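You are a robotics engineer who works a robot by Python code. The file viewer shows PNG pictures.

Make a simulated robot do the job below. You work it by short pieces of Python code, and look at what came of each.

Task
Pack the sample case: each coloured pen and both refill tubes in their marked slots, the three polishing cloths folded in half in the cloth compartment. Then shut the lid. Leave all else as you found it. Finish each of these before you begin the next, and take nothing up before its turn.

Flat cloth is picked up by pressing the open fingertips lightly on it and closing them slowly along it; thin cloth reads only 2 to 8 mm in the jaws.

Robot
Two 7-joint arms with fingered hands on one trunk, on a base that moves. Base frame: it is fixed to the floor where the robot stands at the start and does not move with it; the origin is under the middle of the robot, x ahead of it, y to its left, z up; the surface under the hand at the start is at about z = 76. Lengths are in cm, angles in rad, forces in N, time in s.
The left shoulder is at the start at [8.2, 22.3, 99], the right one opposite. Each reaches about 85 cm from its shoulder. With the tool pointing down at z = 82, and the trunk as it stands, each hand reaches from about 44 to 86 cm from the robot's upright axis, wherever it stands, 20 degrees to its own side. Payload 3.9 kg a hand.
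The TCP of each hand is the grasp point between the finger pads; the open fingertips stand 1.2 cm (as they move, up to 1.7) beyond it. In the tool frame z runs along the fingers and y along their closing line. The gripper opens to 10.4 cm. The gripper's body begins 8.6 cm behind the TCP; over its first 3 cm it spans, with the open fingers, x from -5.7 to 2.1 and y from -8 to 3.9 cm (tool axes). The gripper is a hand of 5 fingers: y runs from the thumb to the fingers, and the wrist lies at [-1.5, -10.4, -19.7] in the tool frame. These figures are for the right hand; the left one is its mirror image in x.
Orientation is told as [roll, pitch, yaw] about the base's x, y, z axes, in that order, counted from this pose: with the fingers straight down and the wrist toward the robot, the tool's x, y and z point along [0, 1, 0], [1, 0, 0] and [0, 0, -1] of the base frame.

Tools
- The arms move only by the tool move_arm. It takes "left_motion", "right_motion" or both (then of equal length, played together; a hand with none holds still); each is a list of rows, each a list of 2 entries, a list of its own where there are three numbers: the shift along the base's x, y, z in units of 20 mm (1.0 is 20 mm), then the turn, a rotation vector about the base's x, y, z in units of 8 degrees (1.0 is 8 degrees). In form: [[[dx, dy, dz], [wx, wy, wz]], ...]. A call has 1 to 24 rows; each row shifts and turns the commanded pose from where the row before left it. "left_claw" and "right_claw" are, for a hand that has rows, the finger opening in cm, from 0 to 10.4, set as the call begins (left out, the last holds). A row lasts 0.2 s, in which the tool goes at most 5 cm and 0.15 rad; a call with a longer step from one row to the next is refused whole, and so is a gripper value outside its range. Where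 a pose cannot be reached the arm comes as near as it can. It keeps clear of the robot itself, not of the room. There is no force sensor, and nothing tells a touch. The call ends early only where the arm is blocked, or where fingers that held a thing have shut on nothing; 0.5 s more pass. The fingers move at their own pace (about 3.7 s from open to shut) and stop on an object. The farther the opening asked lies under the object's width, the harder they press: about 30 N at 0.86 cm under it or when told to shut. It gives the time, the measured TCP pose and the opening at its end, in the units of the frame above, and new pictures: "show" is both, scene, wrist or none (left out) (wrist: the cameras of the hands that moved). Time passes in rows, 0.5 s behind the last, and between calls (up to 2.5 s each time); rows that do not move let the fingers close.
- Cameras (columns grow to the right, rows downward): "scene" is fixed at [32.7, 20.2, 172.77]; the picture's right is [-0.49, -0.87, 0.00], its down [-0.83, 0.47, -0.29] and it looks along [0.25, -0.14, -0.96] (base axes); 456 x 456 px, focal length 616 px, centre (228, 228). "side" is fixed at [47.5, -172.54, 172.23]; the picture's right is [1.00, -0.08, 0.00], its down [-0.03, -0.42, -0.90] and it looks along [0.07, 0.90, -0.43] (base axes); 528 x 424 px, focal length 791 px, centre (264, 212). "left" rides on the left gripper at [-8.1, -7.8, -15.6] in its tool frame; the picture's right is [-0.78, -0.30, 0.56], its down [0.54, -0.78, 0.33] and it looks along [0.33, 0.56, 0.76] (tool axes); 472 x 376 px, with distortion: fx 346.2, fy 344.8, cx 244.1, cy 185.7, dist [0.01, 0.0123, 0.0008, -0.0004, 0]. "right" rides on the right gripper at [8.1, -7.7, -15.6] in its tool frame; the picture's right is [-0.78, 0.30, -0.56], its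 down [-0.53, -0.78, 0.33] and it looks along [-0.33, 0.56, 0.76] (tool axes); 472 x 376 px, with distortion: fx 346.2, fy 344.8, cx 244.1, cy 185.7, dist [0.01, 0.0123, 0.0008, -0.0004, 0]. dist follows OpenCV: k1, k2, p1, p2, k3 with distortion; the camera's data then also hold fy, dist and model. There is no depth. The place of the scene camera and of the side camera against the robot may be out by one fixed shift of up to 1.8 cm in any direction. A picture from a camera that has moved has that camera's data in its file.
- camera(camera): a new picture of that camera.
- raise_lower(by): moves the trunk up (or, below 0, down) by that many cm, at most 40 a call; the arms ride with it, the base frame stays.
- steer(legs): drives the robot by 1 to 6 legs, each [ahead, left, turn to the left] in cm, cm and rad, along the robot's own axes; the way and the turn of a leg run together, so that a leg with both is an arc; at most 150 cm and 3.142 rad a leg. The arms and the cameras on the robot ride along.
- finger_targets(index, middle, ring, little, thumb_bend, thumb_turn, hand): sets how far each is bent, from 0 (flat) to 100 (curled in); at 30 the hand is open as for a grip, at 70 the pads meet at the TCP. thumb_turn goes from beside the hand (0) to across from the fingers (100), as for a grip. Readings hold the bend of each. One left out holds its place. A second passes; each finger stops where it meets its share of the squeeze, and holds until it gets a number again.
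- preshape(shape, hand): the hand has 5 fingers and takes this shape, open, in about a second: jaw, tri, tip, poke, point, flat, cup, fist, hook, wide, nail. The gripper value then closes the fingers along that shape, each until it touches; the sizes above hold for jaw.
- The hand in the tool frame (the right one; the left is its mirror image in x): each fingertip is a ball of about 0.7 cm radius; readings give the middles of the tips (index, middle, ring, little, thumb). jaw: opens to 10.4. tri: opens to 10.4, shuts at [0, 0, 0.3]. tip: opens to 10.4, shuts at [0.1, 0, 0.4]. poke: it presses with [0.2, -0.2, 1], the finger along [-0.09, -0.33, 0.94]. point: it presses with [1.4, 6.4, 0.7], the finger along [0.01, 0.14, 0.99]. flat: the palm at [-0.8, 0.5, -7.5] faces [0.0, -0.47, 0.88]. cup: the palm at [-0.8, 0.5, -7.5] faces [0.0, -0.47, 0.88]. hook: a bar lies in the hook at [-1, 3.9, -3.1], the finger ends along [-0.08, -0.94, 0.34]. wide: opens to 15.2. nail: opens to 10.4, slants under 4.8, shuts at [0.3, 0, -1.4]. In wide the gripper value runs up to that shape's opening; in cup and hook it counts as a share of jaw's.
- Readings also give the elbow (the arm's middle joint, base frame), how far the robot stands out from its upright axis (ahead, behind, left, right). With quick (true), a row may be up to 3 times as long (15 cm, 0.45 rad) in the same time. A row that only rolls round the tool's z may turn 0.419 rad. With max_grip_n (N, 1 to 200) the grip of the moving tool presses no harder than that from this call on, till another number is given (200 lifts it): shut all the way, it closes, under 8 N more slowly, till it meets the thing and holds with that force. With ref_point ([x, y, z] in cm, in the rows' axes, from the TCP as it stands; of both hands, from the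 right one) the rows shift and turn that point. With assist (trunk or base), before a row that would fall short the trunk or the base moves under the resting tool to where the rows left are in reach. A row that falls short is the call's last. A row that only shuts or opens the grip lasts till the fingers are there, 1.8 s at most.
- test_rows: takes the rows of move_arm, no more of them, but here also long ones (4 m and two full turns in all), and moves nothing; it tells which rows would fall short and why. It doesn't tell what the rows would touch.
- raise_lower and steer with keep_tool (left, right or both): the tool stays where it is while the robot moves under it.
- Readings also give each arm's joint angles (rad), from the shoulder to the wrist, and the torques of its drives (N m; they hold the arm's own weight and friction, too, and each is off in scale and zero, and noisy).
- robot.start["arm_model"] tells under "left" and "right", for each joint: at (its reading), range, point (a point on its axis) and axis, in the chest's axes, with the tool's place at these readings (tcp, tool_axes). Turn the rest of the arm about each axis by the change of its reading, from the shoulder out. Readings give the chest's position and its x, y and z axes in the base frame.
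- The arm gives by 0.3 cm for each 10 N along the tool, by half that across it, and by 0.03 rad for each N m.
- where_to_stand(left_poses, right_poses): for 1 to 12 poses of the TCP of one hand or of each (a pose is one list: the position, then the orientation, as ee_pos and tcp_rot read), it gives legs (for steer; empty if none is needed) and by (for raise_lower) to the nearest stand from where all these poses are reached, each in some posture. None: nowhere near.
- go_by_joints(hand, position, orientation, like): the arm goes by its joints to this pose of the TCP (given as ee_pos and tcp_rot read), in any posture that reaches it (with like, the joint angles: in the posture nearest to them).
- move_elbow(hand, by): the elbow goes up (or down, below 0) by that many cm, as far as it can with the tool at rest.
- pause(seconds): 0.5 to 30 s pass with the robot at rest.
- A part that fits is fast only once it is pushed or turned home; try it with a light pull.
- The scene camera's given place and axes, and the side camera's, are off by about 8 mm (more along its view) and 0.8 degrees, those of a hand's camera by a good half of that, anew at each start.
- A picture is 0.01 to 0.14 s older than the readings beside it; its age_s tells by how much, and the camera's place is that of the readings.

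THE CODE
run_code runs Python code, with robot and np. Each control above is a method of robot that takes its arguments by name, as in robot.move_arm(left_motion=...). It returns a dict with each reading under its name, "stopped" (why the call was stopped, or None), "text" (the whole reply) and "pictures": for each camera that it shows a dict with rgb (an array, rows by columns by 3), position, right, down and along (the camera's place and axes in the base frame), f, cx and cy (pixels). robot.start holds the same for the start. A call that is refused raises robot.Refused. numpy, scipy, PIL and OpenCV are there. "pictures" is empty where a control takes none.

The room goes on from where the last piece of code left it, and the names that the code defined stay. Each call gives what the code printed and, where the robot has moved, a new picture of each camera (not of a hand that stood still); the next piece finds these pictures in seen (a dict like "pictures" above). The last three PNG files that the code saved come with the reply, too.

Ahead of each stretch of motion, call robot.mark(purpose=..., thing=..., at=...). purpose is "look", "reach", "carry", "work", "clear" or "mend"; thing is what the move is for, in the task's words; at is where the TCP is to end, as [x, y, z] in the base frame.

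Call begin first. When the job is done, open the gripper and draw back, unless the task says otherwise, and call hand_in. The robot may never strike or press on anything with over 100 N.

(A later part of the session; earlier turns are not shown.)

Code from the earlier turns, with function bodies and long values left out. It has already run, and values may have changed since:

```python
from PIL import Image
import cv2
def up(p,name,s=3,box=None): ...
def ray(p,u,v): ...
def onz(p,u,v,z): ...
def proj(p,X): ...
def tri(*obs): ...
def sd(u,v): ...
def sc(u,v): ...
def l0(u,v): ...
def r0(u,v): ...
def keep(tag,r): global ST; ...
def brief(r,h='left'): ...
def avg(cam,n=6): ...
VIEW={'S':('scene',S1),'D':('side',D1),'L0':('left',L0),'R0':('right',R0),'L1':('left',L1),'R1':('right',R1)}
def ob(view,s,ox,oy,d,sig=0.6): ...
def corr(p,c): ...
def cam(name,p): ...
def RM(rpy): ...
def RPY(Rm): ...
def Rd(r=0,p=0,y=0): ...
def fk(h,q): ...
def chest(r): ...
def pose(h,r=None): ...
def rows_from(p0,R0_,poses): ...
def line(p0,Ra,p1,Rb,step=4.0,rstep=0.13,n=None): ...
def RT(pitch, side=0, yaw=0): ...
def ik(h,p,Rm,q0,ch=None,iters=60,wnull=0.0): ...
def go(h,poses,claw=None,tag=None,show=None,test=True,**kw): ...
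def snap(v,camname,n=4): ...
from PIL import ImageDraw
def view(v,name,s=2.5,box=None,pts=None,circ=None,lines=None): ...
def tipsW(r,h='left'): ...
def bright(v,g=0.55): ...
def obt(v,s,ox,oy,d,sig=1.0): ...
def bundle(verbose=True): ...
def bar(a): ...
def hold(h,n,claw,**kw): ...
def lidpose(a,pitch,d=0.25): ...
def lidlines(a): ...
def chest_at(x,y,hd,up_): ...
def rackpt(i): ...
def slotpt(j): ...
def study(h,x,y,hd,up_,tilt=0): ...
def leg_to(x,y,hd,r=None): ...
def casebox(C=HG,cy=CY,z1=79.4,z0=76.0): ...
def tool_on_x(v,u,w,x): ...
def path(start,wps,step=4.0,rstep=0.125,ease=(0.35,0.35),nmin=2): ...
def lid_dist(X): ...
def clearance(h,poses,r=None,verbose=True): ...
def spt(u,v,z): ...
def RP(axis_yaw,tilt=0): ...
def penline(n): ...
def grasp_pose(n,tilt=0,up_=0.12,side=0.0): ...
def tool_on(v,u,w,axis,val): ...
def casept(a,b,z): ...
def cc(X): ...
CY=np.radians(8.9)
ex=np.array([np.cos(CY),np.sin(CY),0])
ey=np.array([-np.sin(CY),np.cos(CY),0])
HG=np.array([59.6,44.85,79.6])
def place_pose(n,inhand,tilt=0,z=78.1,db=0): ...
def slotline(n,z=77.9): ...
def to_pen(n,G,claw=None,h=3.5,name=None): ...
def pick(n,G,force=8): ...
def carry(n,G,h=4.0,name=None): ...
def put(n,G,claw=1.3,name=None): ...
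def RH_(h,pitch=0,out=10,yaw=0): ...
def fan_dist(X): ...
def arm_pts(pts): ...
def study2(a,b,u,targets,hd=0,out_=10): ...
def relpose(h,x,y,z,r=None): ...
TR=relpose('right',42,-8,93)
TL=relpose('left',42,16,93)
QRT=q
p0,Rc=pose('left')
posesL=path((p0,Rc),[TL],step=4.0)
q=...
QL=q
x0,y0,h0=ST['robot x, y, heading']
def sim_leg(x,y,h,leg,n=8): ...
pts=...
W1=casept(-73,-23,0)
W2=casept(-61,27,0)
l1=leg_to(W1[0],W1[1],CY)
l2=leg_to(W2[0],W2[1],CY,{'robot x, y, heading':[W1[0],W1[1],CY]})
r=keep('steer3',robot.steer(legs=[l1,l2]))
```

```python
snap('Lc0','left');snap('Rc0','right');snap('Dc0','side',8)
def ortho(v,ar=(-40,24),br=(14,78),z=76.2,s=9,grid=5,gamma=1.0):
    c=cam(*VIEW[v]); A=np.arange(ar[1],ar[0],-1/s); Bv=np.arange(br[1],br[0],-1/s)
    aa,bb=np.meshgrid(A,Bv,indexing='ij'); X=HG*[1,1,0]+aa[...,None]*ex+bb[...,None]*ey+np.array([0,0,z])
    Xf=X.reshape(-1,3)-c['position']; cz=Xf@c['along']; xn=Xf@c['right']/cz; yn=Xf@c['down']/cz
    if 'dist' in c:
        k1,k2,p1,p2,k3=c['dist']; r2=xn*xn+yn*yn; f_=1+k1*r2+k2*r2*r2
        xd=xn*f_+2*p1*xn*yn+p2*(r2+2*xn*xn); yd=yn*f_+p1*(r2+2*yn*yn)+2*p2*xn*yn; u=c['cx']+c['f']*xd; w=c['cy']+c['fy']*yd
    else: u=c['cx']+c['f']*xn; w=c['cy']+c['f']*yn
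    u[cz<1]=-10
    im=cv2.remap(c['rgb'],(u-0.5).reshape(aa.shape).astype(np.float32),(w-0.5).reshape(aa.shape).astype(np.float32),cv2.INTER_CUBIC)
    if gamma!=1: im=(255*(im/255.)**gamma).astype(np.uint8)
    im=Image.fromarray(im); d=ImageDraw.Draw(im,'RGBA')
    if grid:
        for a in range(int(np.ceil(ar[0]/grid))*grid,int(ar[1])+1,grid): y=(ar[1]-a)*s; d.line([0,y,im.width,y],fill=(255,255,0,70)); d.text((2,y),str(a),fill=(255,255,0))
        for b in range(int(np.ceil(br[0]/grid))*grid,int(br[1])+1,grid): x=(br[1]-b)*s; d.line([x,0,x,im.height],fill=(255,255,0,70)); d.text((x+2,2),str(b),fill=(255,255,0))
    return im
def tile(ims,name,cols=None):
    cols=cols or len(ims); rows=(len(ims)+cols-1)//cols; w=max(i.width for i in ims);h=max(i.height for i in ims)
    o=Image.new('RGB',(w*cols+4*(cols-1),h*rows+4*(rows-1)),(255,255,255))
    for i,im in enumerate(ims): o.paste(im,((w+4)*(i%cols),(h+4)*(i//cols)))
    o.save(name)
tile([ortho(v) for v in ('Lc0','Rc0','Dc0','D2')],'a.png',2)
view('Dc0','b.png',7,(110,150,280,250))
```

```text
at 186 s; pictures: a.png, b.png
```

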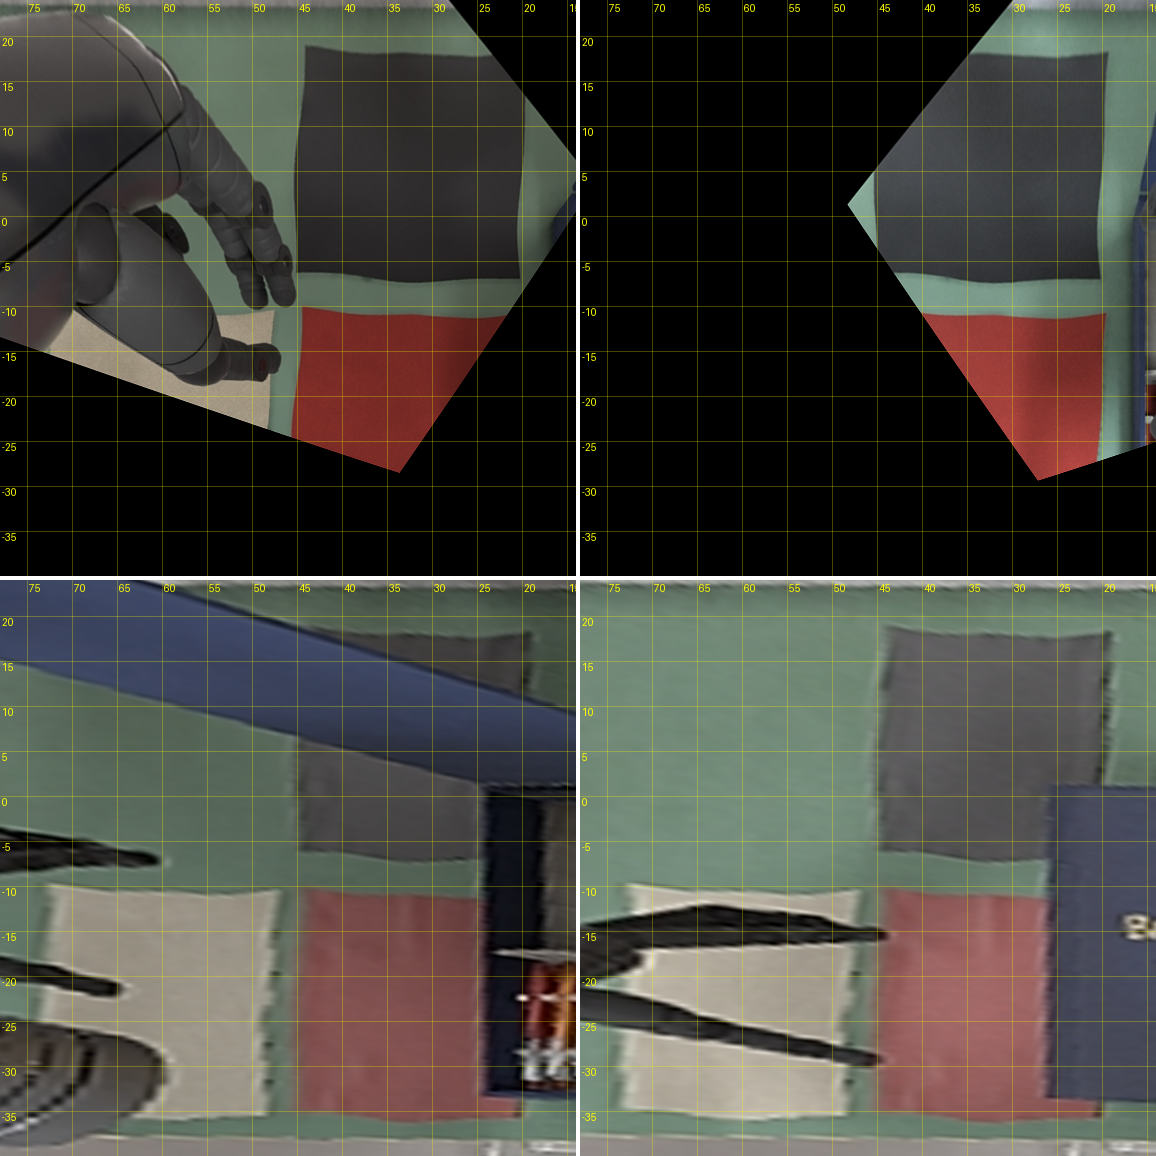

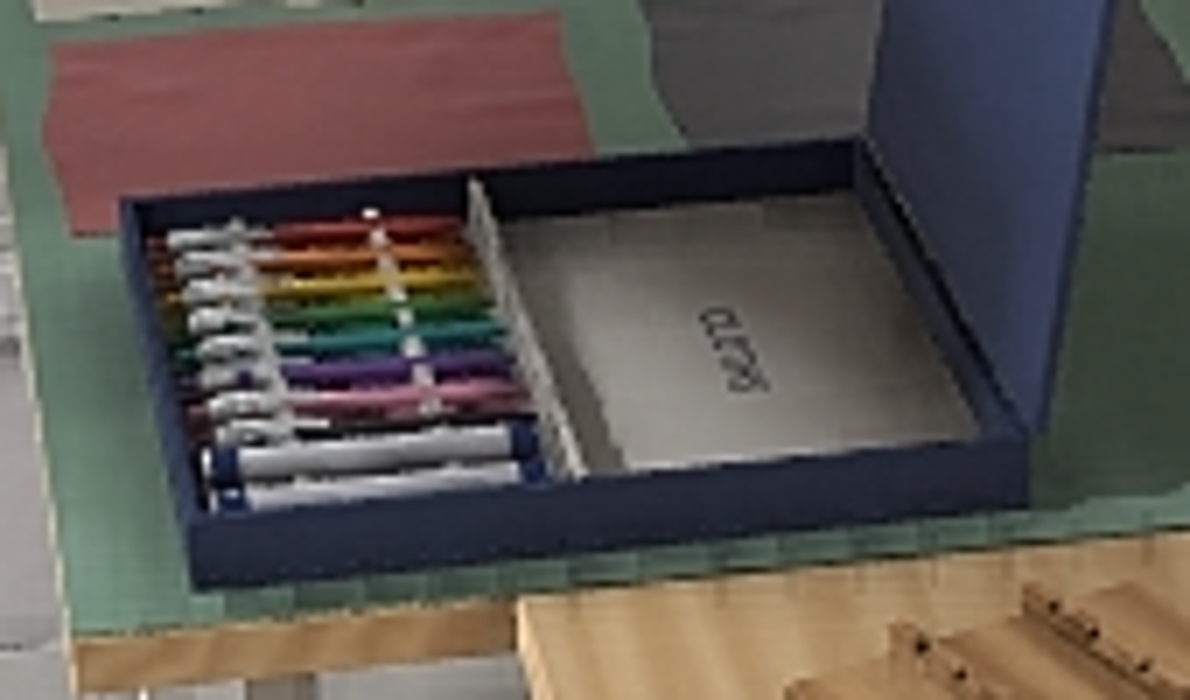

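```python
def go2(PL,PR,claw=None,test=True,**kw):
    assert len(PL)==len(PR)
    a=dict(left_motion=rows_from(*pose('left'),PL),right_motion=rows_from(*pose('right'),PR))
    if test:
        t=robot.test_rows(**a)
        if 'fall short' in t['text']: raise RuntimeError(t['text'])
    if claw is not None: a['left_claw']=a['right_claw']=claw
    r=keep('m2',robot.move_arm(**a,**kw))
    if r['stopped']: print('STOPPED',r['stopped'])
    return r
def hold2(n,claw,**kw):
    z=[[[0,0,0],[0,0,0]]]*n
    return keep('hold2',robot.move_arm(left_motion=z,right_motion=z,left_claw=claw,right_claw=claw,**kw))
def path2(wl,wr,**kw):
    PL=path(pose('left'),wl,**kw); PR=path(pose('right'),wr,**kw); n=max(len(PL),len(PR)); kw['nmin']=n
    return path(pose('left'),wl,**kw),path(pose('right'),wr,**kw)
def b2(r):
    for h in ('left','right'): print(h,cc(np.array(r[h+'_ee_pos'])),r[h+'_tcp_rot'],'w',r[h+'_grip_width'],'tips',r[h+'_fingertips'][0],r[h+'_fingertips'][4],'elbow',cc(np.array(r[h+'_elbow'])))
    q=r['left_joint angles']; c_,Cx=chest(r); print('t',r['clock'],'fan',(fan_dist(c_+arm_pts(fk('left',q)[2])@Cx.T).min()-6.5).round(1),'chest z',c_[2])
PINCH=dict(left=(-22.6,43.2),right=(-23.4,22.6)); YW=-2
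robot.mark(purpose='reach',thing='the red polishing cloth',at=list(casept(*PINCH['left'],77.1)))
keep('ps',robot.preshape(shape='tip',hand='left')); keep('ps',robot.preshape(shape='tip',hand='right'))
PL,PR=path2([(casept(*PINCH['left'],80),RH_('left',0,10,YW))],[(casept(*PINCH['right'],80),RH_('right',0,10,YW))],step=2.0)
r=go2(PL,PR,claw=5.0); b2(r); print(r['left_fingertips'],r['right_fingertips'])
snap('Lc1','left');snap('Rc1','right')
view('Lc1','a.png',2.5,circ=[(x,0.7) for x in tipsW(ST)[[0,4]]]); view('Rc1','b.png',2.5,circ=[(x,0.7) for x in tipsW(ST,'right')[[0,4]]])
```

```text
left [-22.69  43.23  80.02] [-0.173, -0.005, 0.12] w 4.93 tips [0.07, 3.28, 0.34] [0.01, -3.33, 0.36] elbow [-43.48  75.28 108.5 ]
right [-23.42  22.66  80.02] [0.178, 0.0, 0.121] w 4.93 tips [0.13, 3.21, 0.46] [-0.03, -3.31, 0.22] elbow [-36.82 -12.1  101.4 ]
t 190.6 fan 7.1 chest z 118.96
[[0.07, 3.28, 0.34], [0.9, -0.43, -4.72], [2.5, -0.7, -5.57], [3.55, -0.82, -6.19], [0.01, -3.33, 0.36]] [[0.13, 3.21, 0.46], [-0.97, -0.25, -4.63], [-2.5, -0.67, -5.55], [-3.6, -0.86, -6.23], [-0.03, -3.31, 0.22]]
at 191 s; pictures: scene, right, left, side, a.png, b.png
```

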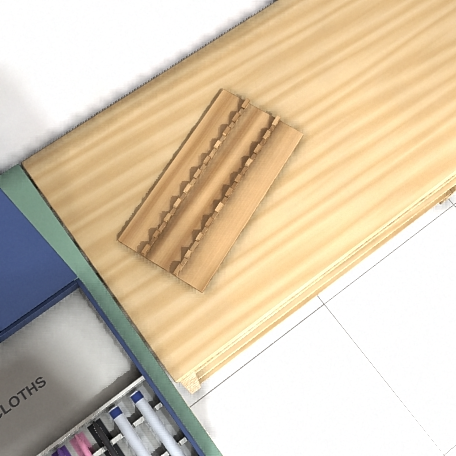

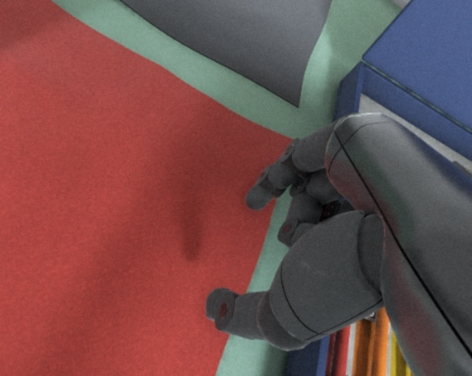

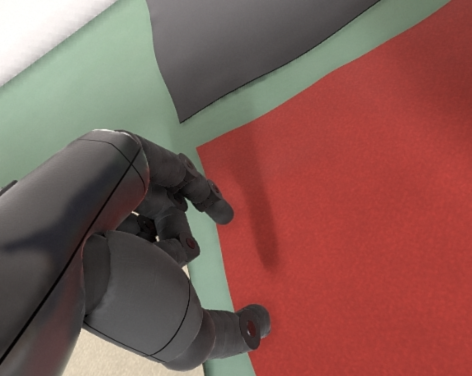

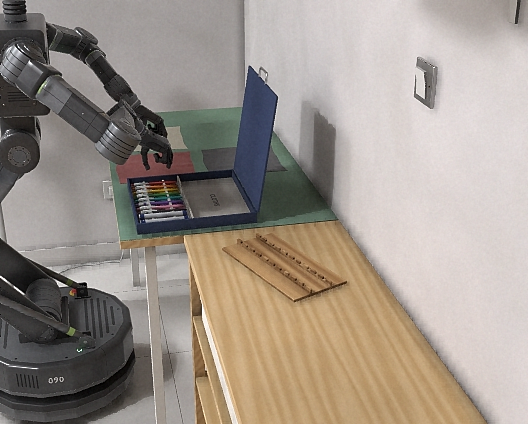

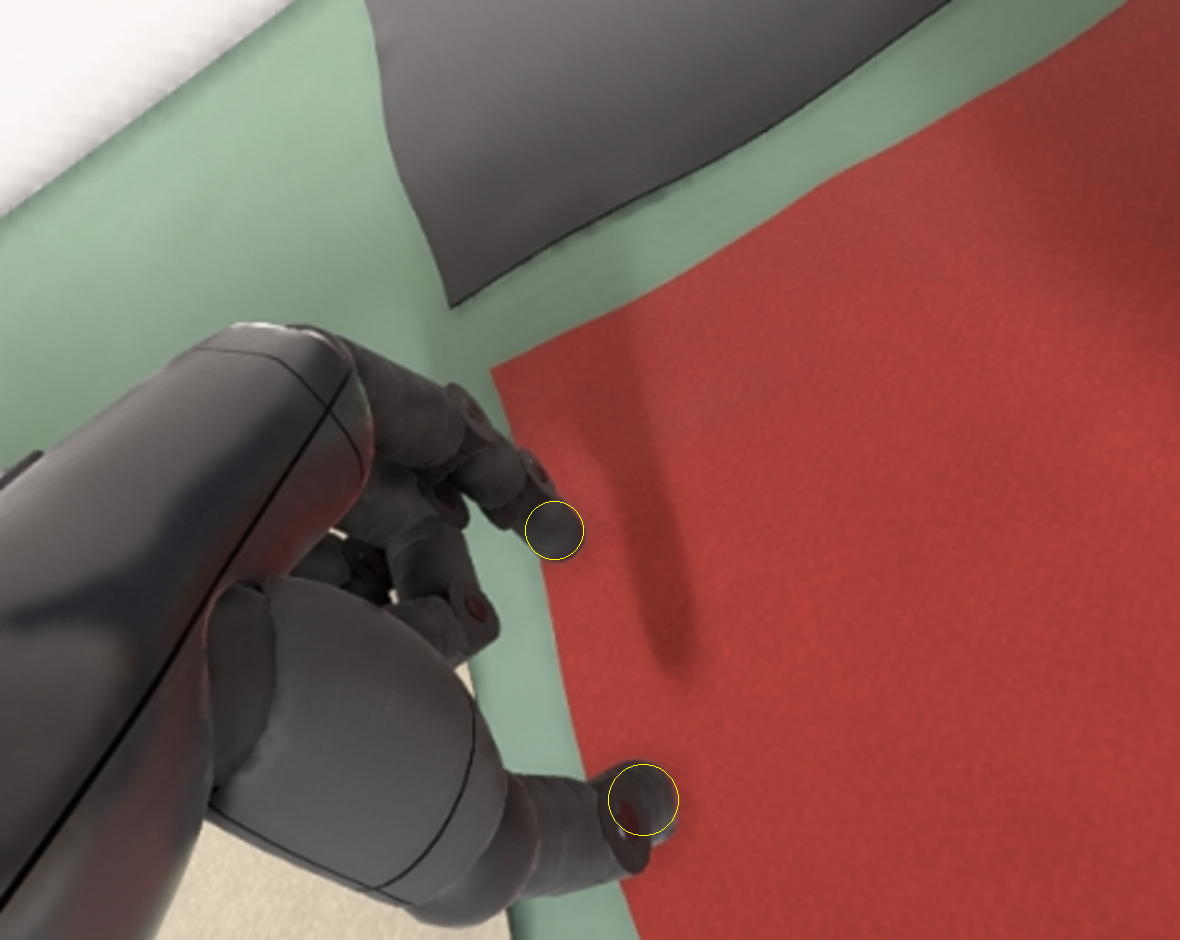

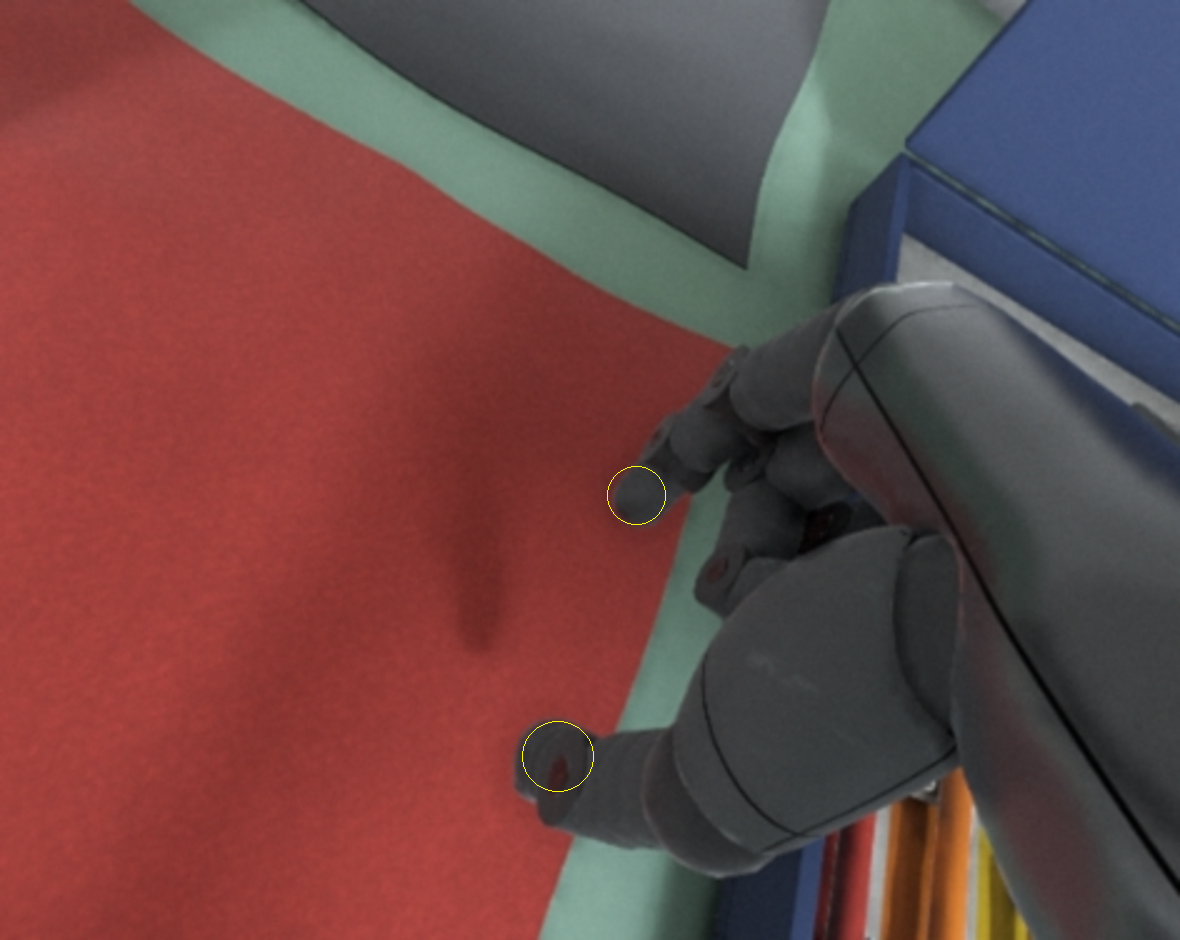

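```python
def subcorner(v,u,w,win=3):
    g=cv2.cvtColor(VIEW[v][1]['rgb'],cv2.COLOR_RGB2LAB).astype(np.float32); g=g[...,1]+g[...,0]*0.5
    p=cv2.cornerSubPix(g,np.array([[[u-0.5,w-0.5]]],np.float32),(win,win),(-1,-1),(3,40,0.01))[0,0]+0.5; return p
for nm,obs in dict(red_fl=[('Lc0',262,228.5),('Lc1',196.4,147.6)],grey_nl=[('Lc0',245,204),('Lc1',180.4,122.8)],grey_nr=[('Rc0',202,181),('Rc1',298.8,107.6),('Lc0',460,96)]).items():
    X,e=tri(*[(cam(*VIEW[v]),*subcorner(v,u,w)) for v,u,w in obs]); print(nm,cc(X),e,[subcorner(v,u,w) for v,u,w in obs])
print(ST['left_joint torques'],ST['right_joint torques'])
```

```text
red_fl [-10.07  44.42  76.22] [0.04, 0.04] [array([261.76, 228.94], dtype=float32), array([196.32, 147.84], dtype=float32)]
grey_nl [-5.63 45.41 75.64] [0.02, 0.02] [array([243.95, 203.29], dtype=float32), array([179.84, 123.86], dtype=float32)]
grey_nr [-6.79 20.12 75.94] [0.06, 0.06, 0.06] [array([201.93, 182.02], dtype=float32), array([298.94, 108.42], dtype=float32), array([459.58,  96.19], dtype=float32)]
[10.37, 3.61, 5.01, 2.57, -0.58, 0.23, 0.05] [12.95, 2.13, 6.61, 3.27, -0.75, 0.12, 0.02]
at 191 s; pictures: none, as the robot has not moved
```

```python
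ZP=76.92
PL,PR=path2([(casept(*PINCH['left'],ZP),RH_('left',0,10,YW))],[(casept(*PINCH['right'],ZP),RH_('right',0,10,YW))],step=1.0,ease=(0.6,0.2))
r=go2(PL,PR); b2(r); print(r['left_joint torques'],r['right_joint torques'])
snap('Lc2','left');snap('Rc2','right')
robot.mark(purpose='work',thing='the red polishing cloth',at=list(casept(*PINCH['left'],ZP)))
r=hold2(1,0,max_grip_n=7); b2(r); print(r['left_joint torques'],r['right_joint torques'])
snap('Lc3','left');snap('Rc3','right')
def im(v,s=1.5,box=None,g=0.75):
    x=Image.fromarray((255*(VIEW[v][1]['rgb']/255.)**g).astype(np.uint8)); 
    if box: x=x.crop(box)
    return x.resize((int(x.width*s),int(x.height*s)),Image.BICUBIC)
tile([im(v) for v in ('Lc2','Rc2','Lc3','Rc3')],'a.png',2)
```

```text
left [-22.55  43.22  77.22] [-0.175, 0.0, 0.119] w 5.0 tips [0.07, 3.28, 0.34] [-0.04, -3.39, 0.29] elbow [-43.27  74.64 107.5 ]
right [-23.5   22.6   77.14] [0.174, 0.004, 0.122] w 4.93 tips [0.06, 3.29, 0.37] [-0.03, -3.31, 0.22] elbow [-37.69 -11.86 100.3 ]
t 192.1 fan 7.1 chest z 119.0
[8.53, 3.27, 3.05, 1.7, -0.2, 0.04, -0.01] [11.5, 1.78, 4.98, 2.65, -0.21, 0.07, -0.1]
left [-22.57  43.13  77.11] [-0.176, -0.002, 0.119] w 1.33 tips [-0.22, 0.14, 0.17] [-0.11, -1.49, 0.07] elbow [-43.17  74.63 107.4 ]
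right [-23.53  22.62  77.11] [0.173, 0.004, 0.122] w 1.44 tips [0.09, 1.4, 0.16] [0.07, -0.3, 0.11] elbow [-37.69 -11.86 100.3 ]
t 195.2 fan 7.1 chest z 118.99
[8.77, 3.24, 3.97, 1.84, -0.43, -0.06, 0.0] [11.6, 1.97, 5.53, 2.99, -0.53, -0.02, -0.01]
at 195 s; pictures: scene, right, left, side, a.png
```

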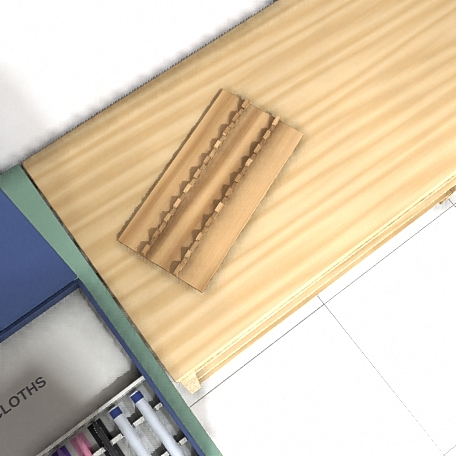

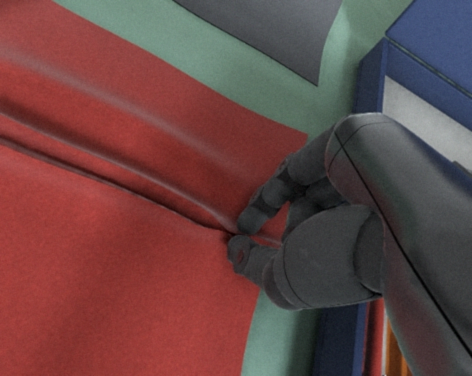

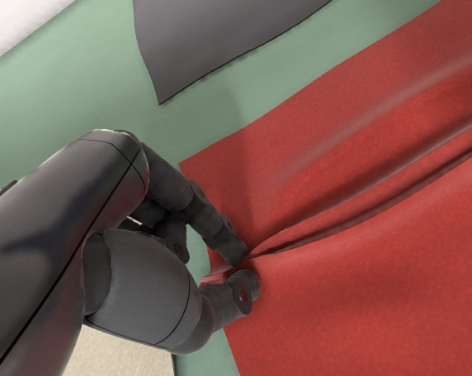

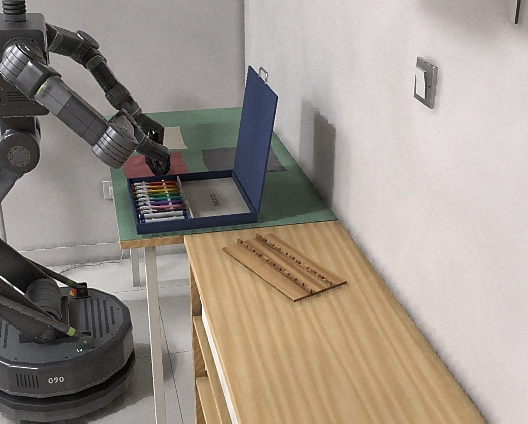

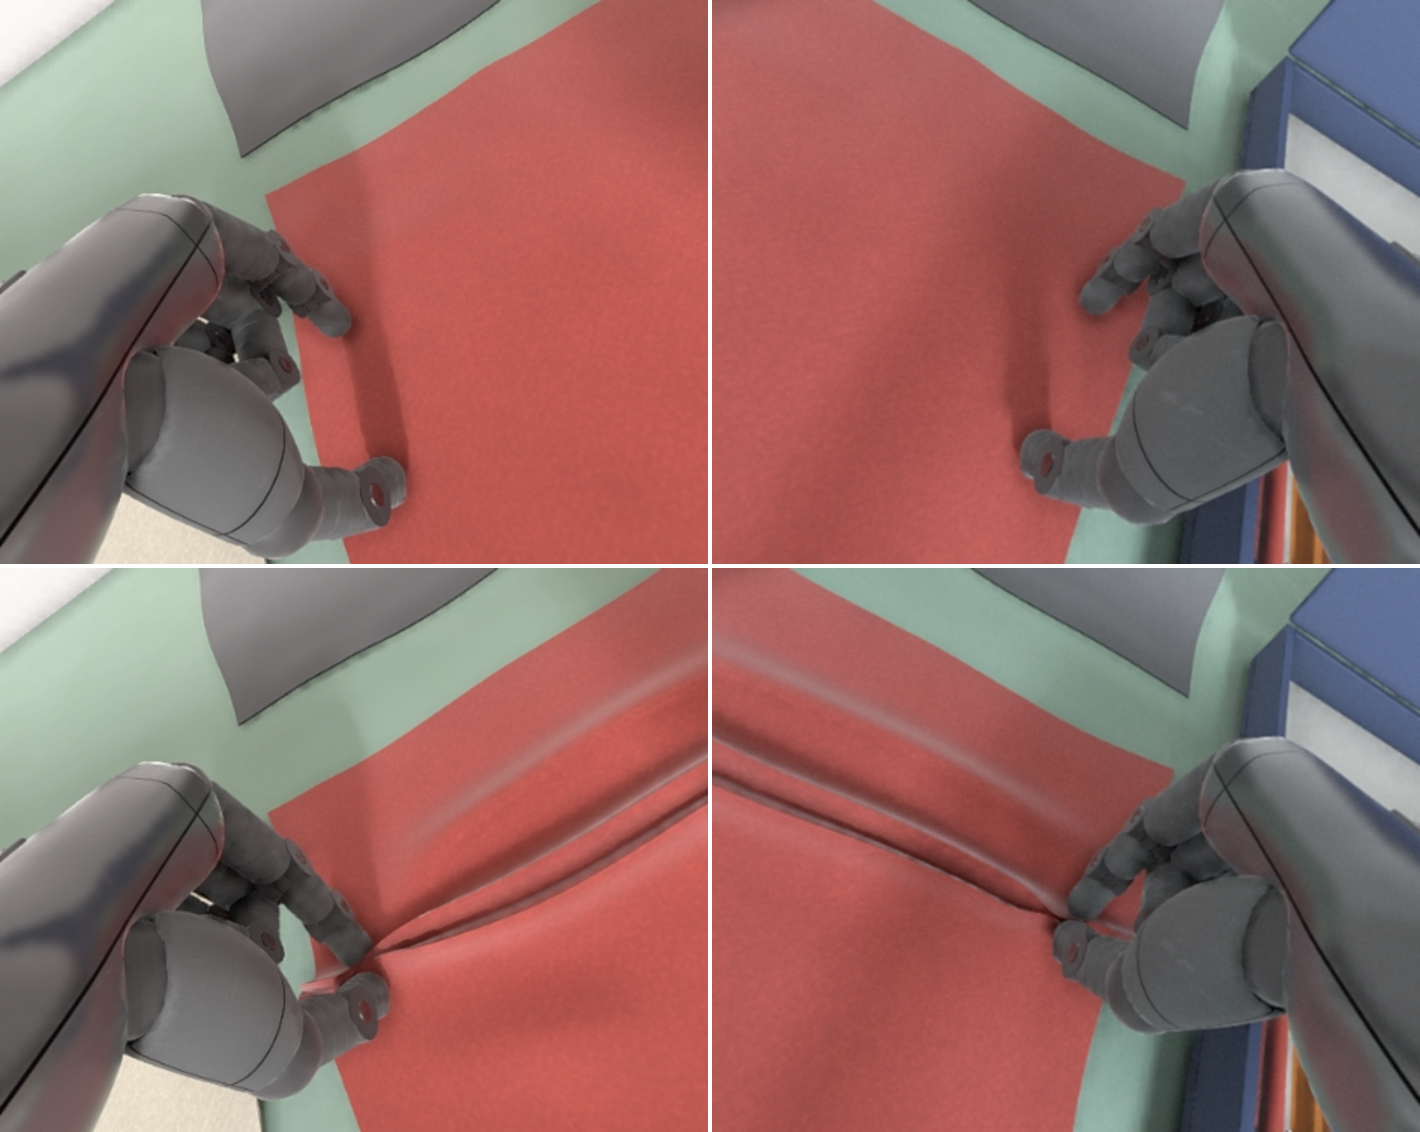

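```python
robot.mark(purpose='carry',thing='the red polishing cloth',at=list(casept(-20,43,91.5)))
PL,PR=path2([(casept(-22.4,43.05,80),RH_('left',0,10,YW)),(casept(-20,43.0,91.5),RH_('left',-5,10,YW))],[(casept(-23.3,22.7,80),RH_('right',0,10,YW)),(casept(-21.0,22.75,91.5),RH_('right',-5,10,YW))],step=1.6,ease=(0.2,0.3))
r=go2(PL,PR,claw=0,max_grip_n=15); b2(r)
snap('Lc4','left');snap('Rc4','right');snap('Dc4','side')
tile([im(v) for v in ('Lc4','Rc4')],'a.png',2); view('Dc4','b.png',7,(90,70,250,230))
```

```text
left [-19.99  43.13  91.29] [-0.173, -0.08, 0.119] w 0.0 tips [-0.35, -0.02, 0.36] [-0.02, -1.4, 0.35] elbow [-42.91  76.31 113.4 ]
right [-20.94  22.71  91.38] [0.171, -0.087, 0.12] w 0.88 tips [0.07, 1.24, 0.29] [0.11, -0.1, 0.05] elbow [-33.74 -11.87 106.2 ]
t 197.9 fan 8.1 chest z 118.98
at 198 s; pictures: scene, right, left, side, a.png, b.png
```

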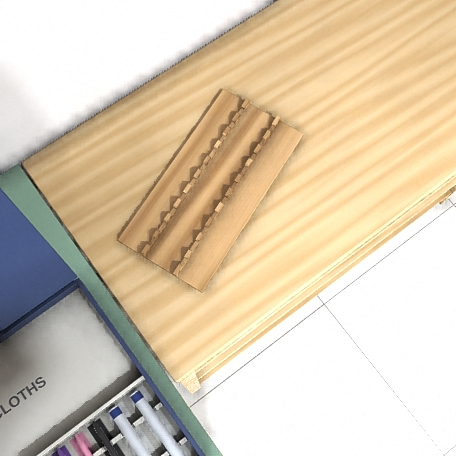

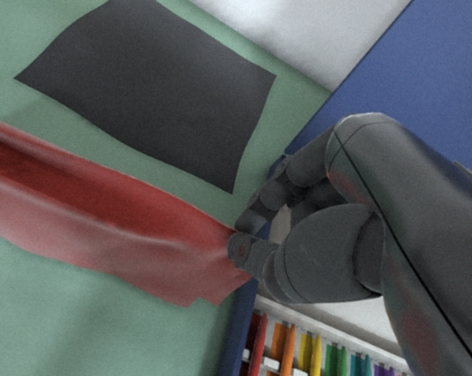

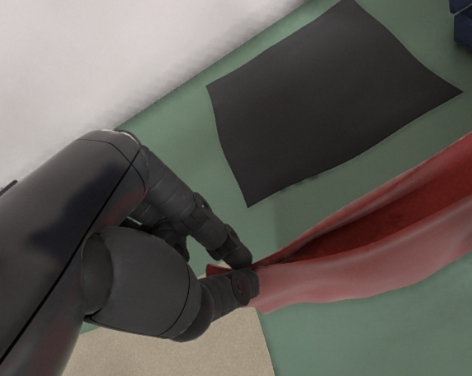

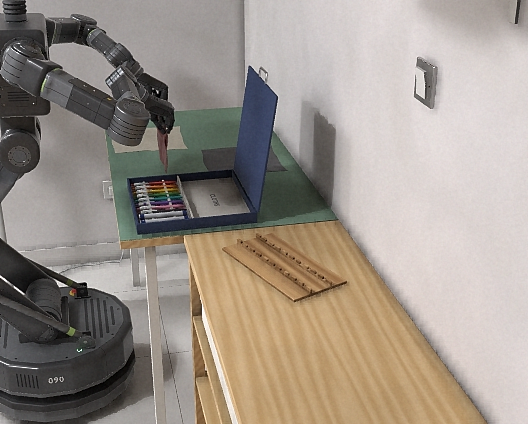

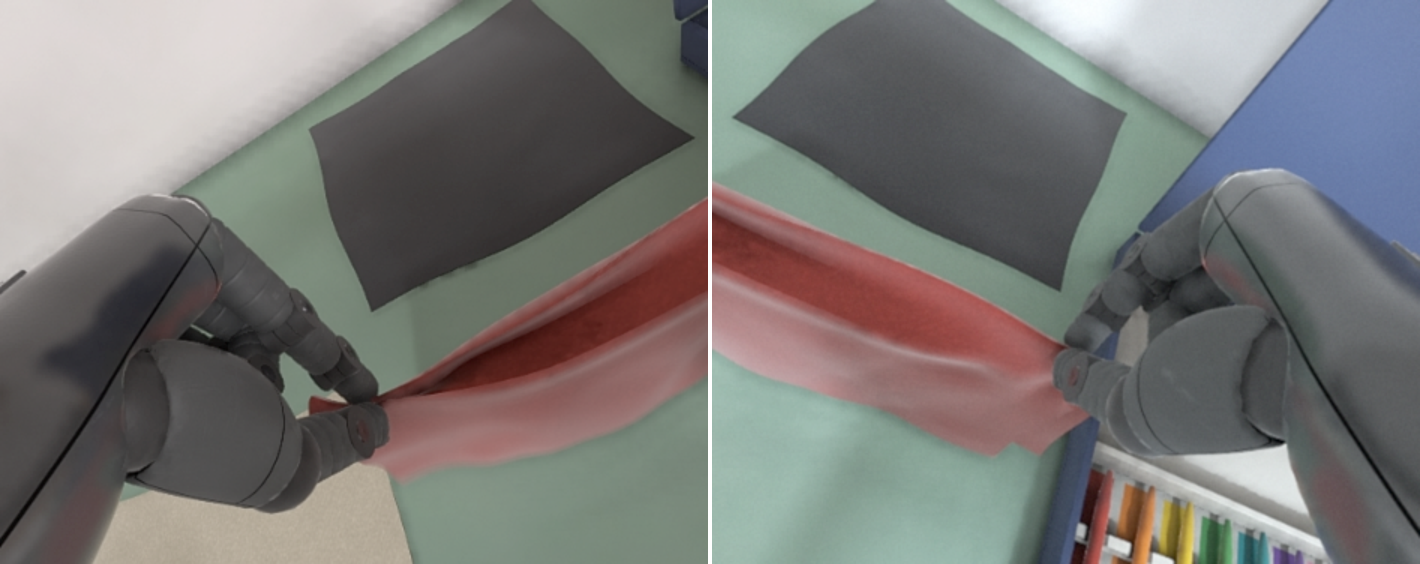

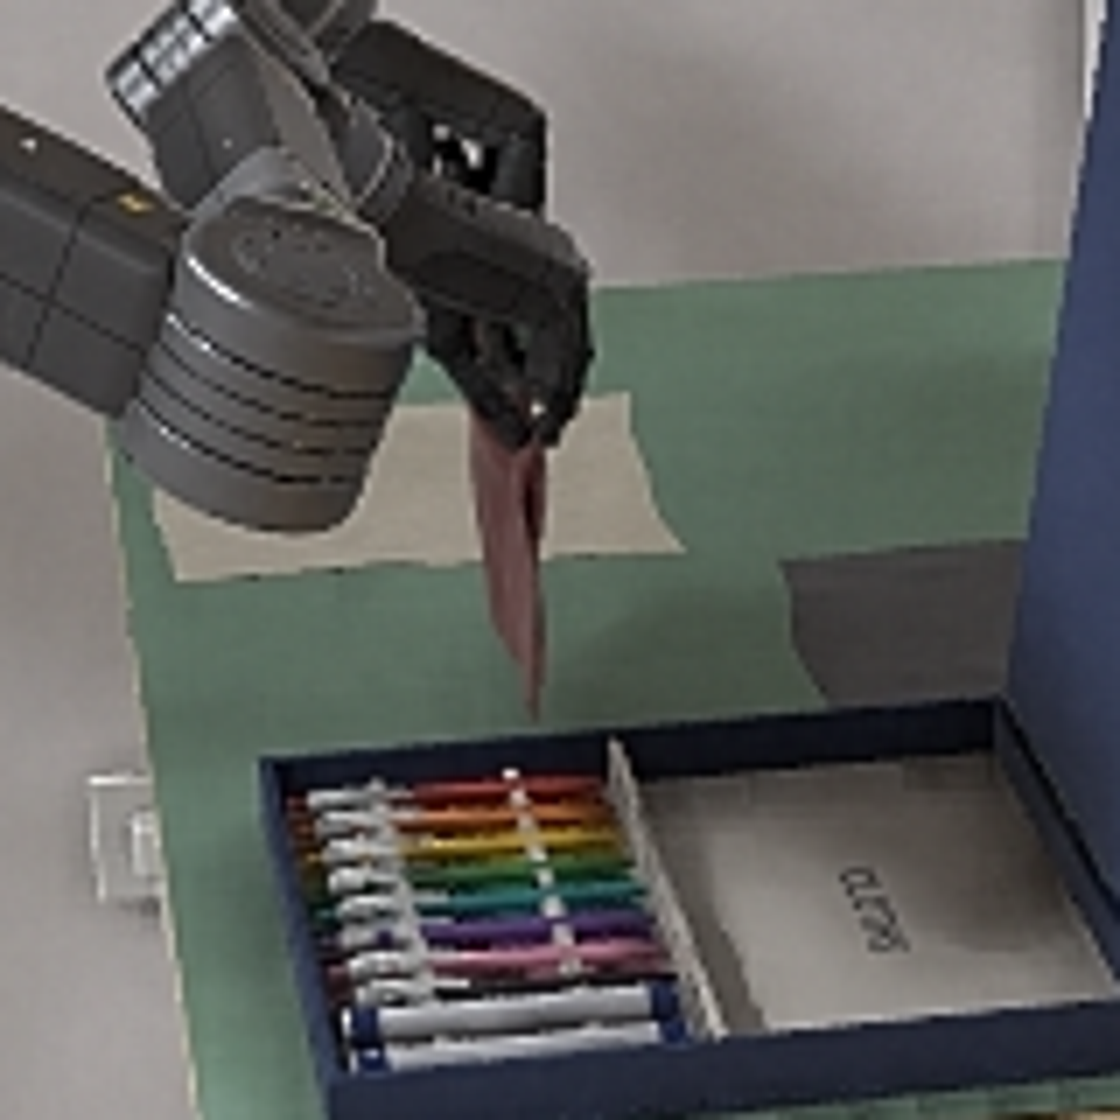

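```python
Dc=cam(*VIEW['Dc4']);Rc_=cam(*VIEW['Rc4']);Lc_=cam(*VIEW['Lc4'])
for uv in [(190,306),(218,303)]:
    X,e=tri((Dc,90+535/7,70+720/7),(Rc_,*uv)); print(cc(X),e)
def onb(c,u,v,b):
    o,d=ray(c,u,v); t=(b-(o-HG)@ey)/(d@ey); return cc(o+d*t)
def ona(c,u,v,a):
    o,d=ray(c,u,v); t=(a-(o-HG)@ex)/(d@ex); return cc(o+d*t)
print(onb(Dc,90+535/7,70+720/7,20.5),onb(Dc,90+530/7,70+445/7,22.7))
view(bright('Rc4',0.7),'a.png',4,(0,100,320,340)); view(bright('Lc4',0.7),'b.png',4,(170,110,472,340)); view(bright('Lc3',0.7),'c.png',5,(170,150,420,340))
```

```text
[-20.99  21.27  78.18] [0.03, 0.03]
[-20.72  19.31  79.14] [0.53, 0.53]
[-21.09  20.5   78.48] [-20.44  22.7   90.78]
at 198 s; pictures: a.png, b.png, c.png
```

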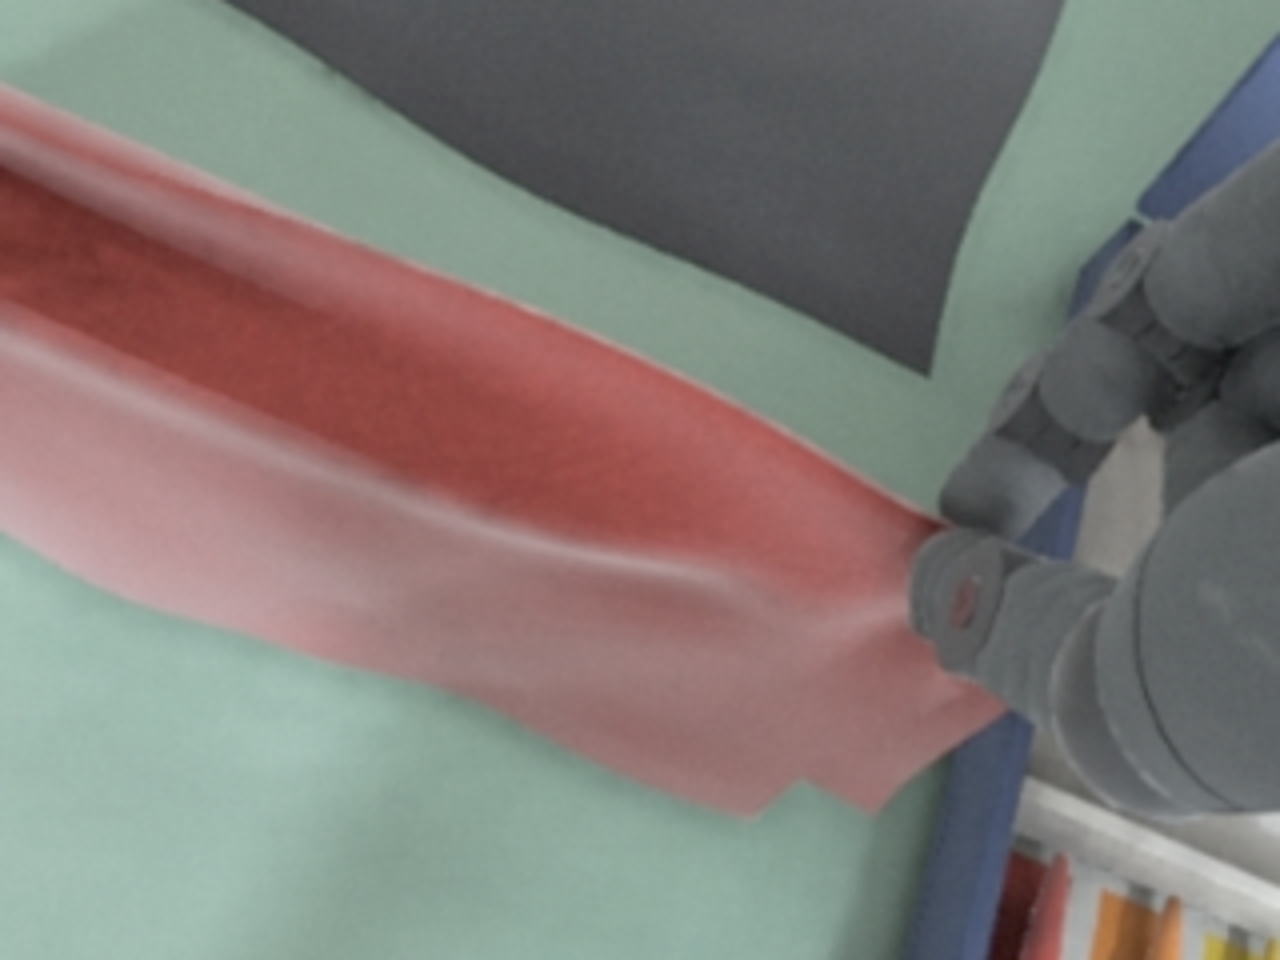

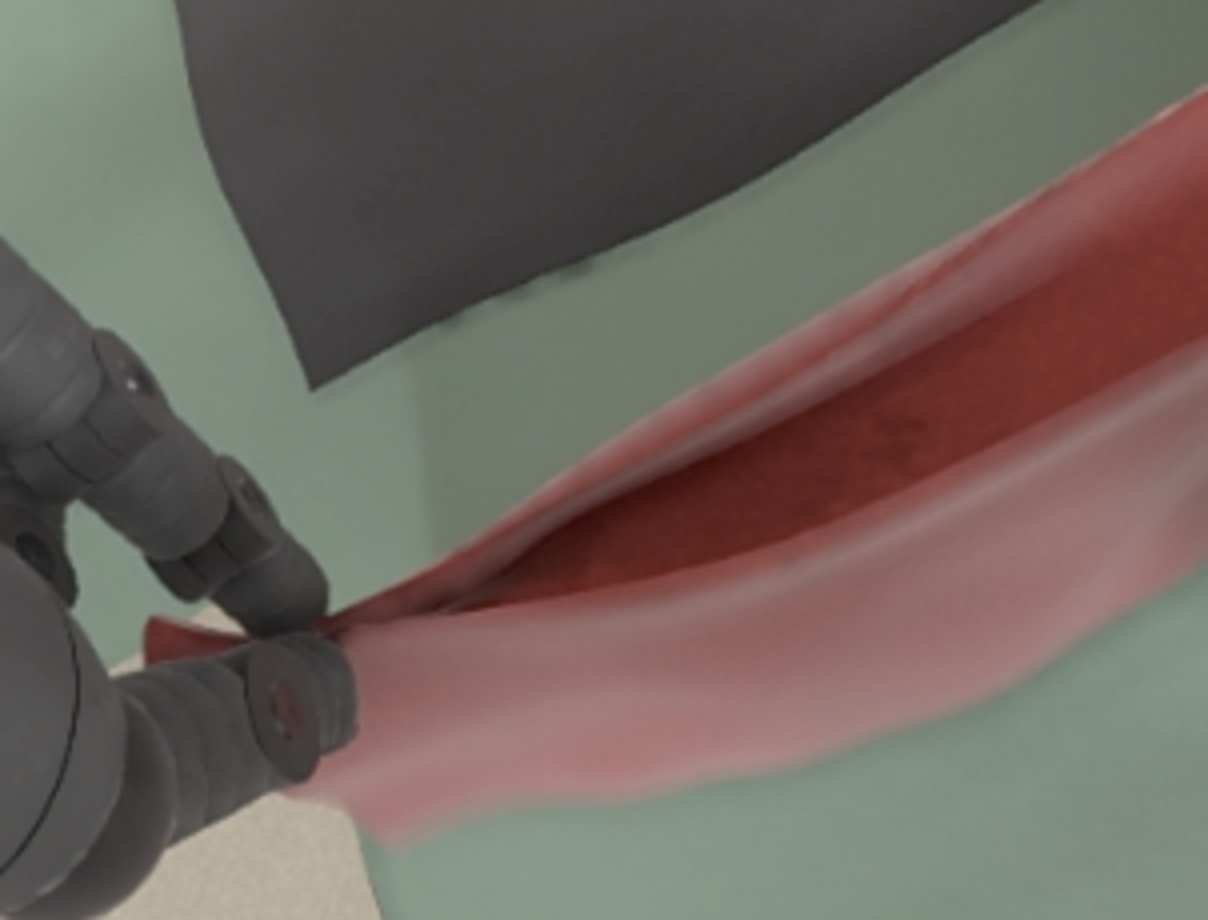

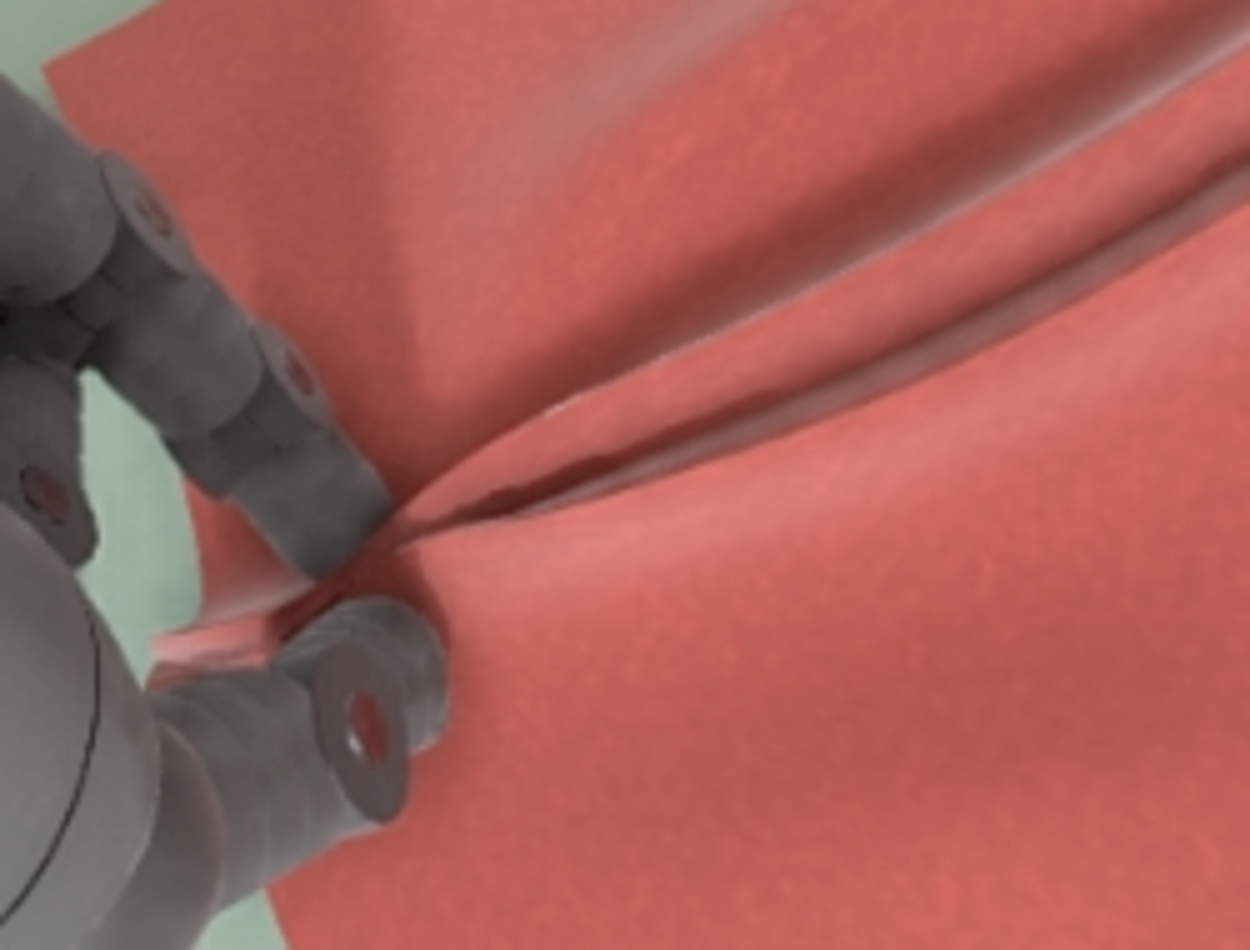

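```python
for a in (-20.5,-21.5,-22.5):
    print('a',a,'L hem',[ona(Lc_,170+u/4,110+v/4,a)[1:] for u,v in [(395,852),(600,803),(800,765),(1000,690),(1205,567)]])
    print('     R hem',[ona(Rc_,u/4,100+v/4,a)[1:] for u,v in [(875,813),(755,817),(450,690),(150,608),(0,532)]])
for z in (89,90,90.7):
    print('z',z,'L front ridge',[cc(onz(Lc_,170+u/4,110+v/4,z))[:2] for u,v in [(600,600),(900,495),(1205,345)]],'R',[cc(onz(Rc_,u/4,100+v/4,z))[:2] for u,v in [(700,570),(400,480),(0,320)]])
    print('     L back ridge',[cc(onz(Lc_,170+u/4,110+v/4,z))[:2] for u,v in [(600,455),(900,275),(1205,90)]],'R',[cc(onz(Rc_,u/4,100+v/4,z))[:2] for u,v in [(700,385),(400,260),(0,88)]])
view(bright('Dc4',0.6),'a.png',20,(145,110,190,180))
```

```text
a -20.5 L hem [array([45.62, 81.37]), array([42.09, 78.6 ]), array([38.36, 74.97]), array([33.87, 73.57]), array([29.37, 75.29])]
     R hem [array([19.53, 80.12]), array([21.14, 77.05]), array([28.17, 77.21]), array([34.31, 74.92]), array([37.23, 75.93])]
a -21.5 L hem [array([44.69, 84.32]), array([41.57, 81.86]), array([38.27, 78.64]), array([34.28, 77.4 ]), array([30.3 , 78.93])]
     R hem [array([20.45, 82.91]), array([21.9 , 80.16]), array([28.2, 80.3]), array([33.71, 78.25]), array([36.33, 79.16])]
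a -22.5 L hem [array([43.77, 87.26]), array([41.04, 85.12]), array([38.17, 82.32]), array([34.7 , 81.24]), array([31.23, 82.57])]
     R hem [array([21.38, 85.71]), array([22.66, 83.27]), array([28.23, 83.39]), array([33.1 , 81.58]), array([35.42, 82.38])]
z 89 L front ridge [array([-21.28,  39.25]), array([-21.89,  35.17]), array([-21.93,  31.15])] R [array([-21.45,  25.97]), array([-22.03,  30.1 ]), array([-22.2 ,  35.08])]
     L back ridge [array([-19.32,  38.29]), array([-19.06,  33.43]), array([-18.77,  28.82])] R [array([-18.67,  27.06]), array([-18.96,  31.65]), array([-19.21,  37.  ])]
z 90 L front ridge [array([-21.72,  39.15]), array([-22.29,  35.3 ]), array([-22.34,  31.5 ])] R [array([-21.93,  26.11]), array([-22.48,  30.01]), array([-22.64,  34.72])]
     L back ridge [array([-19.87,  38.25]), array([-19.62,  33.65]), array([-19.35,  29.3 ])] R [array([-19.3 ,  27.13]), array([-19.58,  31.48]), array([-19.82,  36.53])]
z 90.7 L front ridge [array([-22.03,  39.09]), array([-22.58,  35.39]), array([-22.62,  31.74])] R [array([-22.27,  26.21]), array([-22.79,  29.95]), array([-22.95,  34.46])]
     L back ridge [array([-20.25,  38.22]), array([-20.02,  33.81]), array([-19.75,  29.64])] R [array([-19.75,  27.19]), array([-20.01,  31.36]), array([-20.24,  36.2 ])]
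at 198 s; pictures: a.png
```

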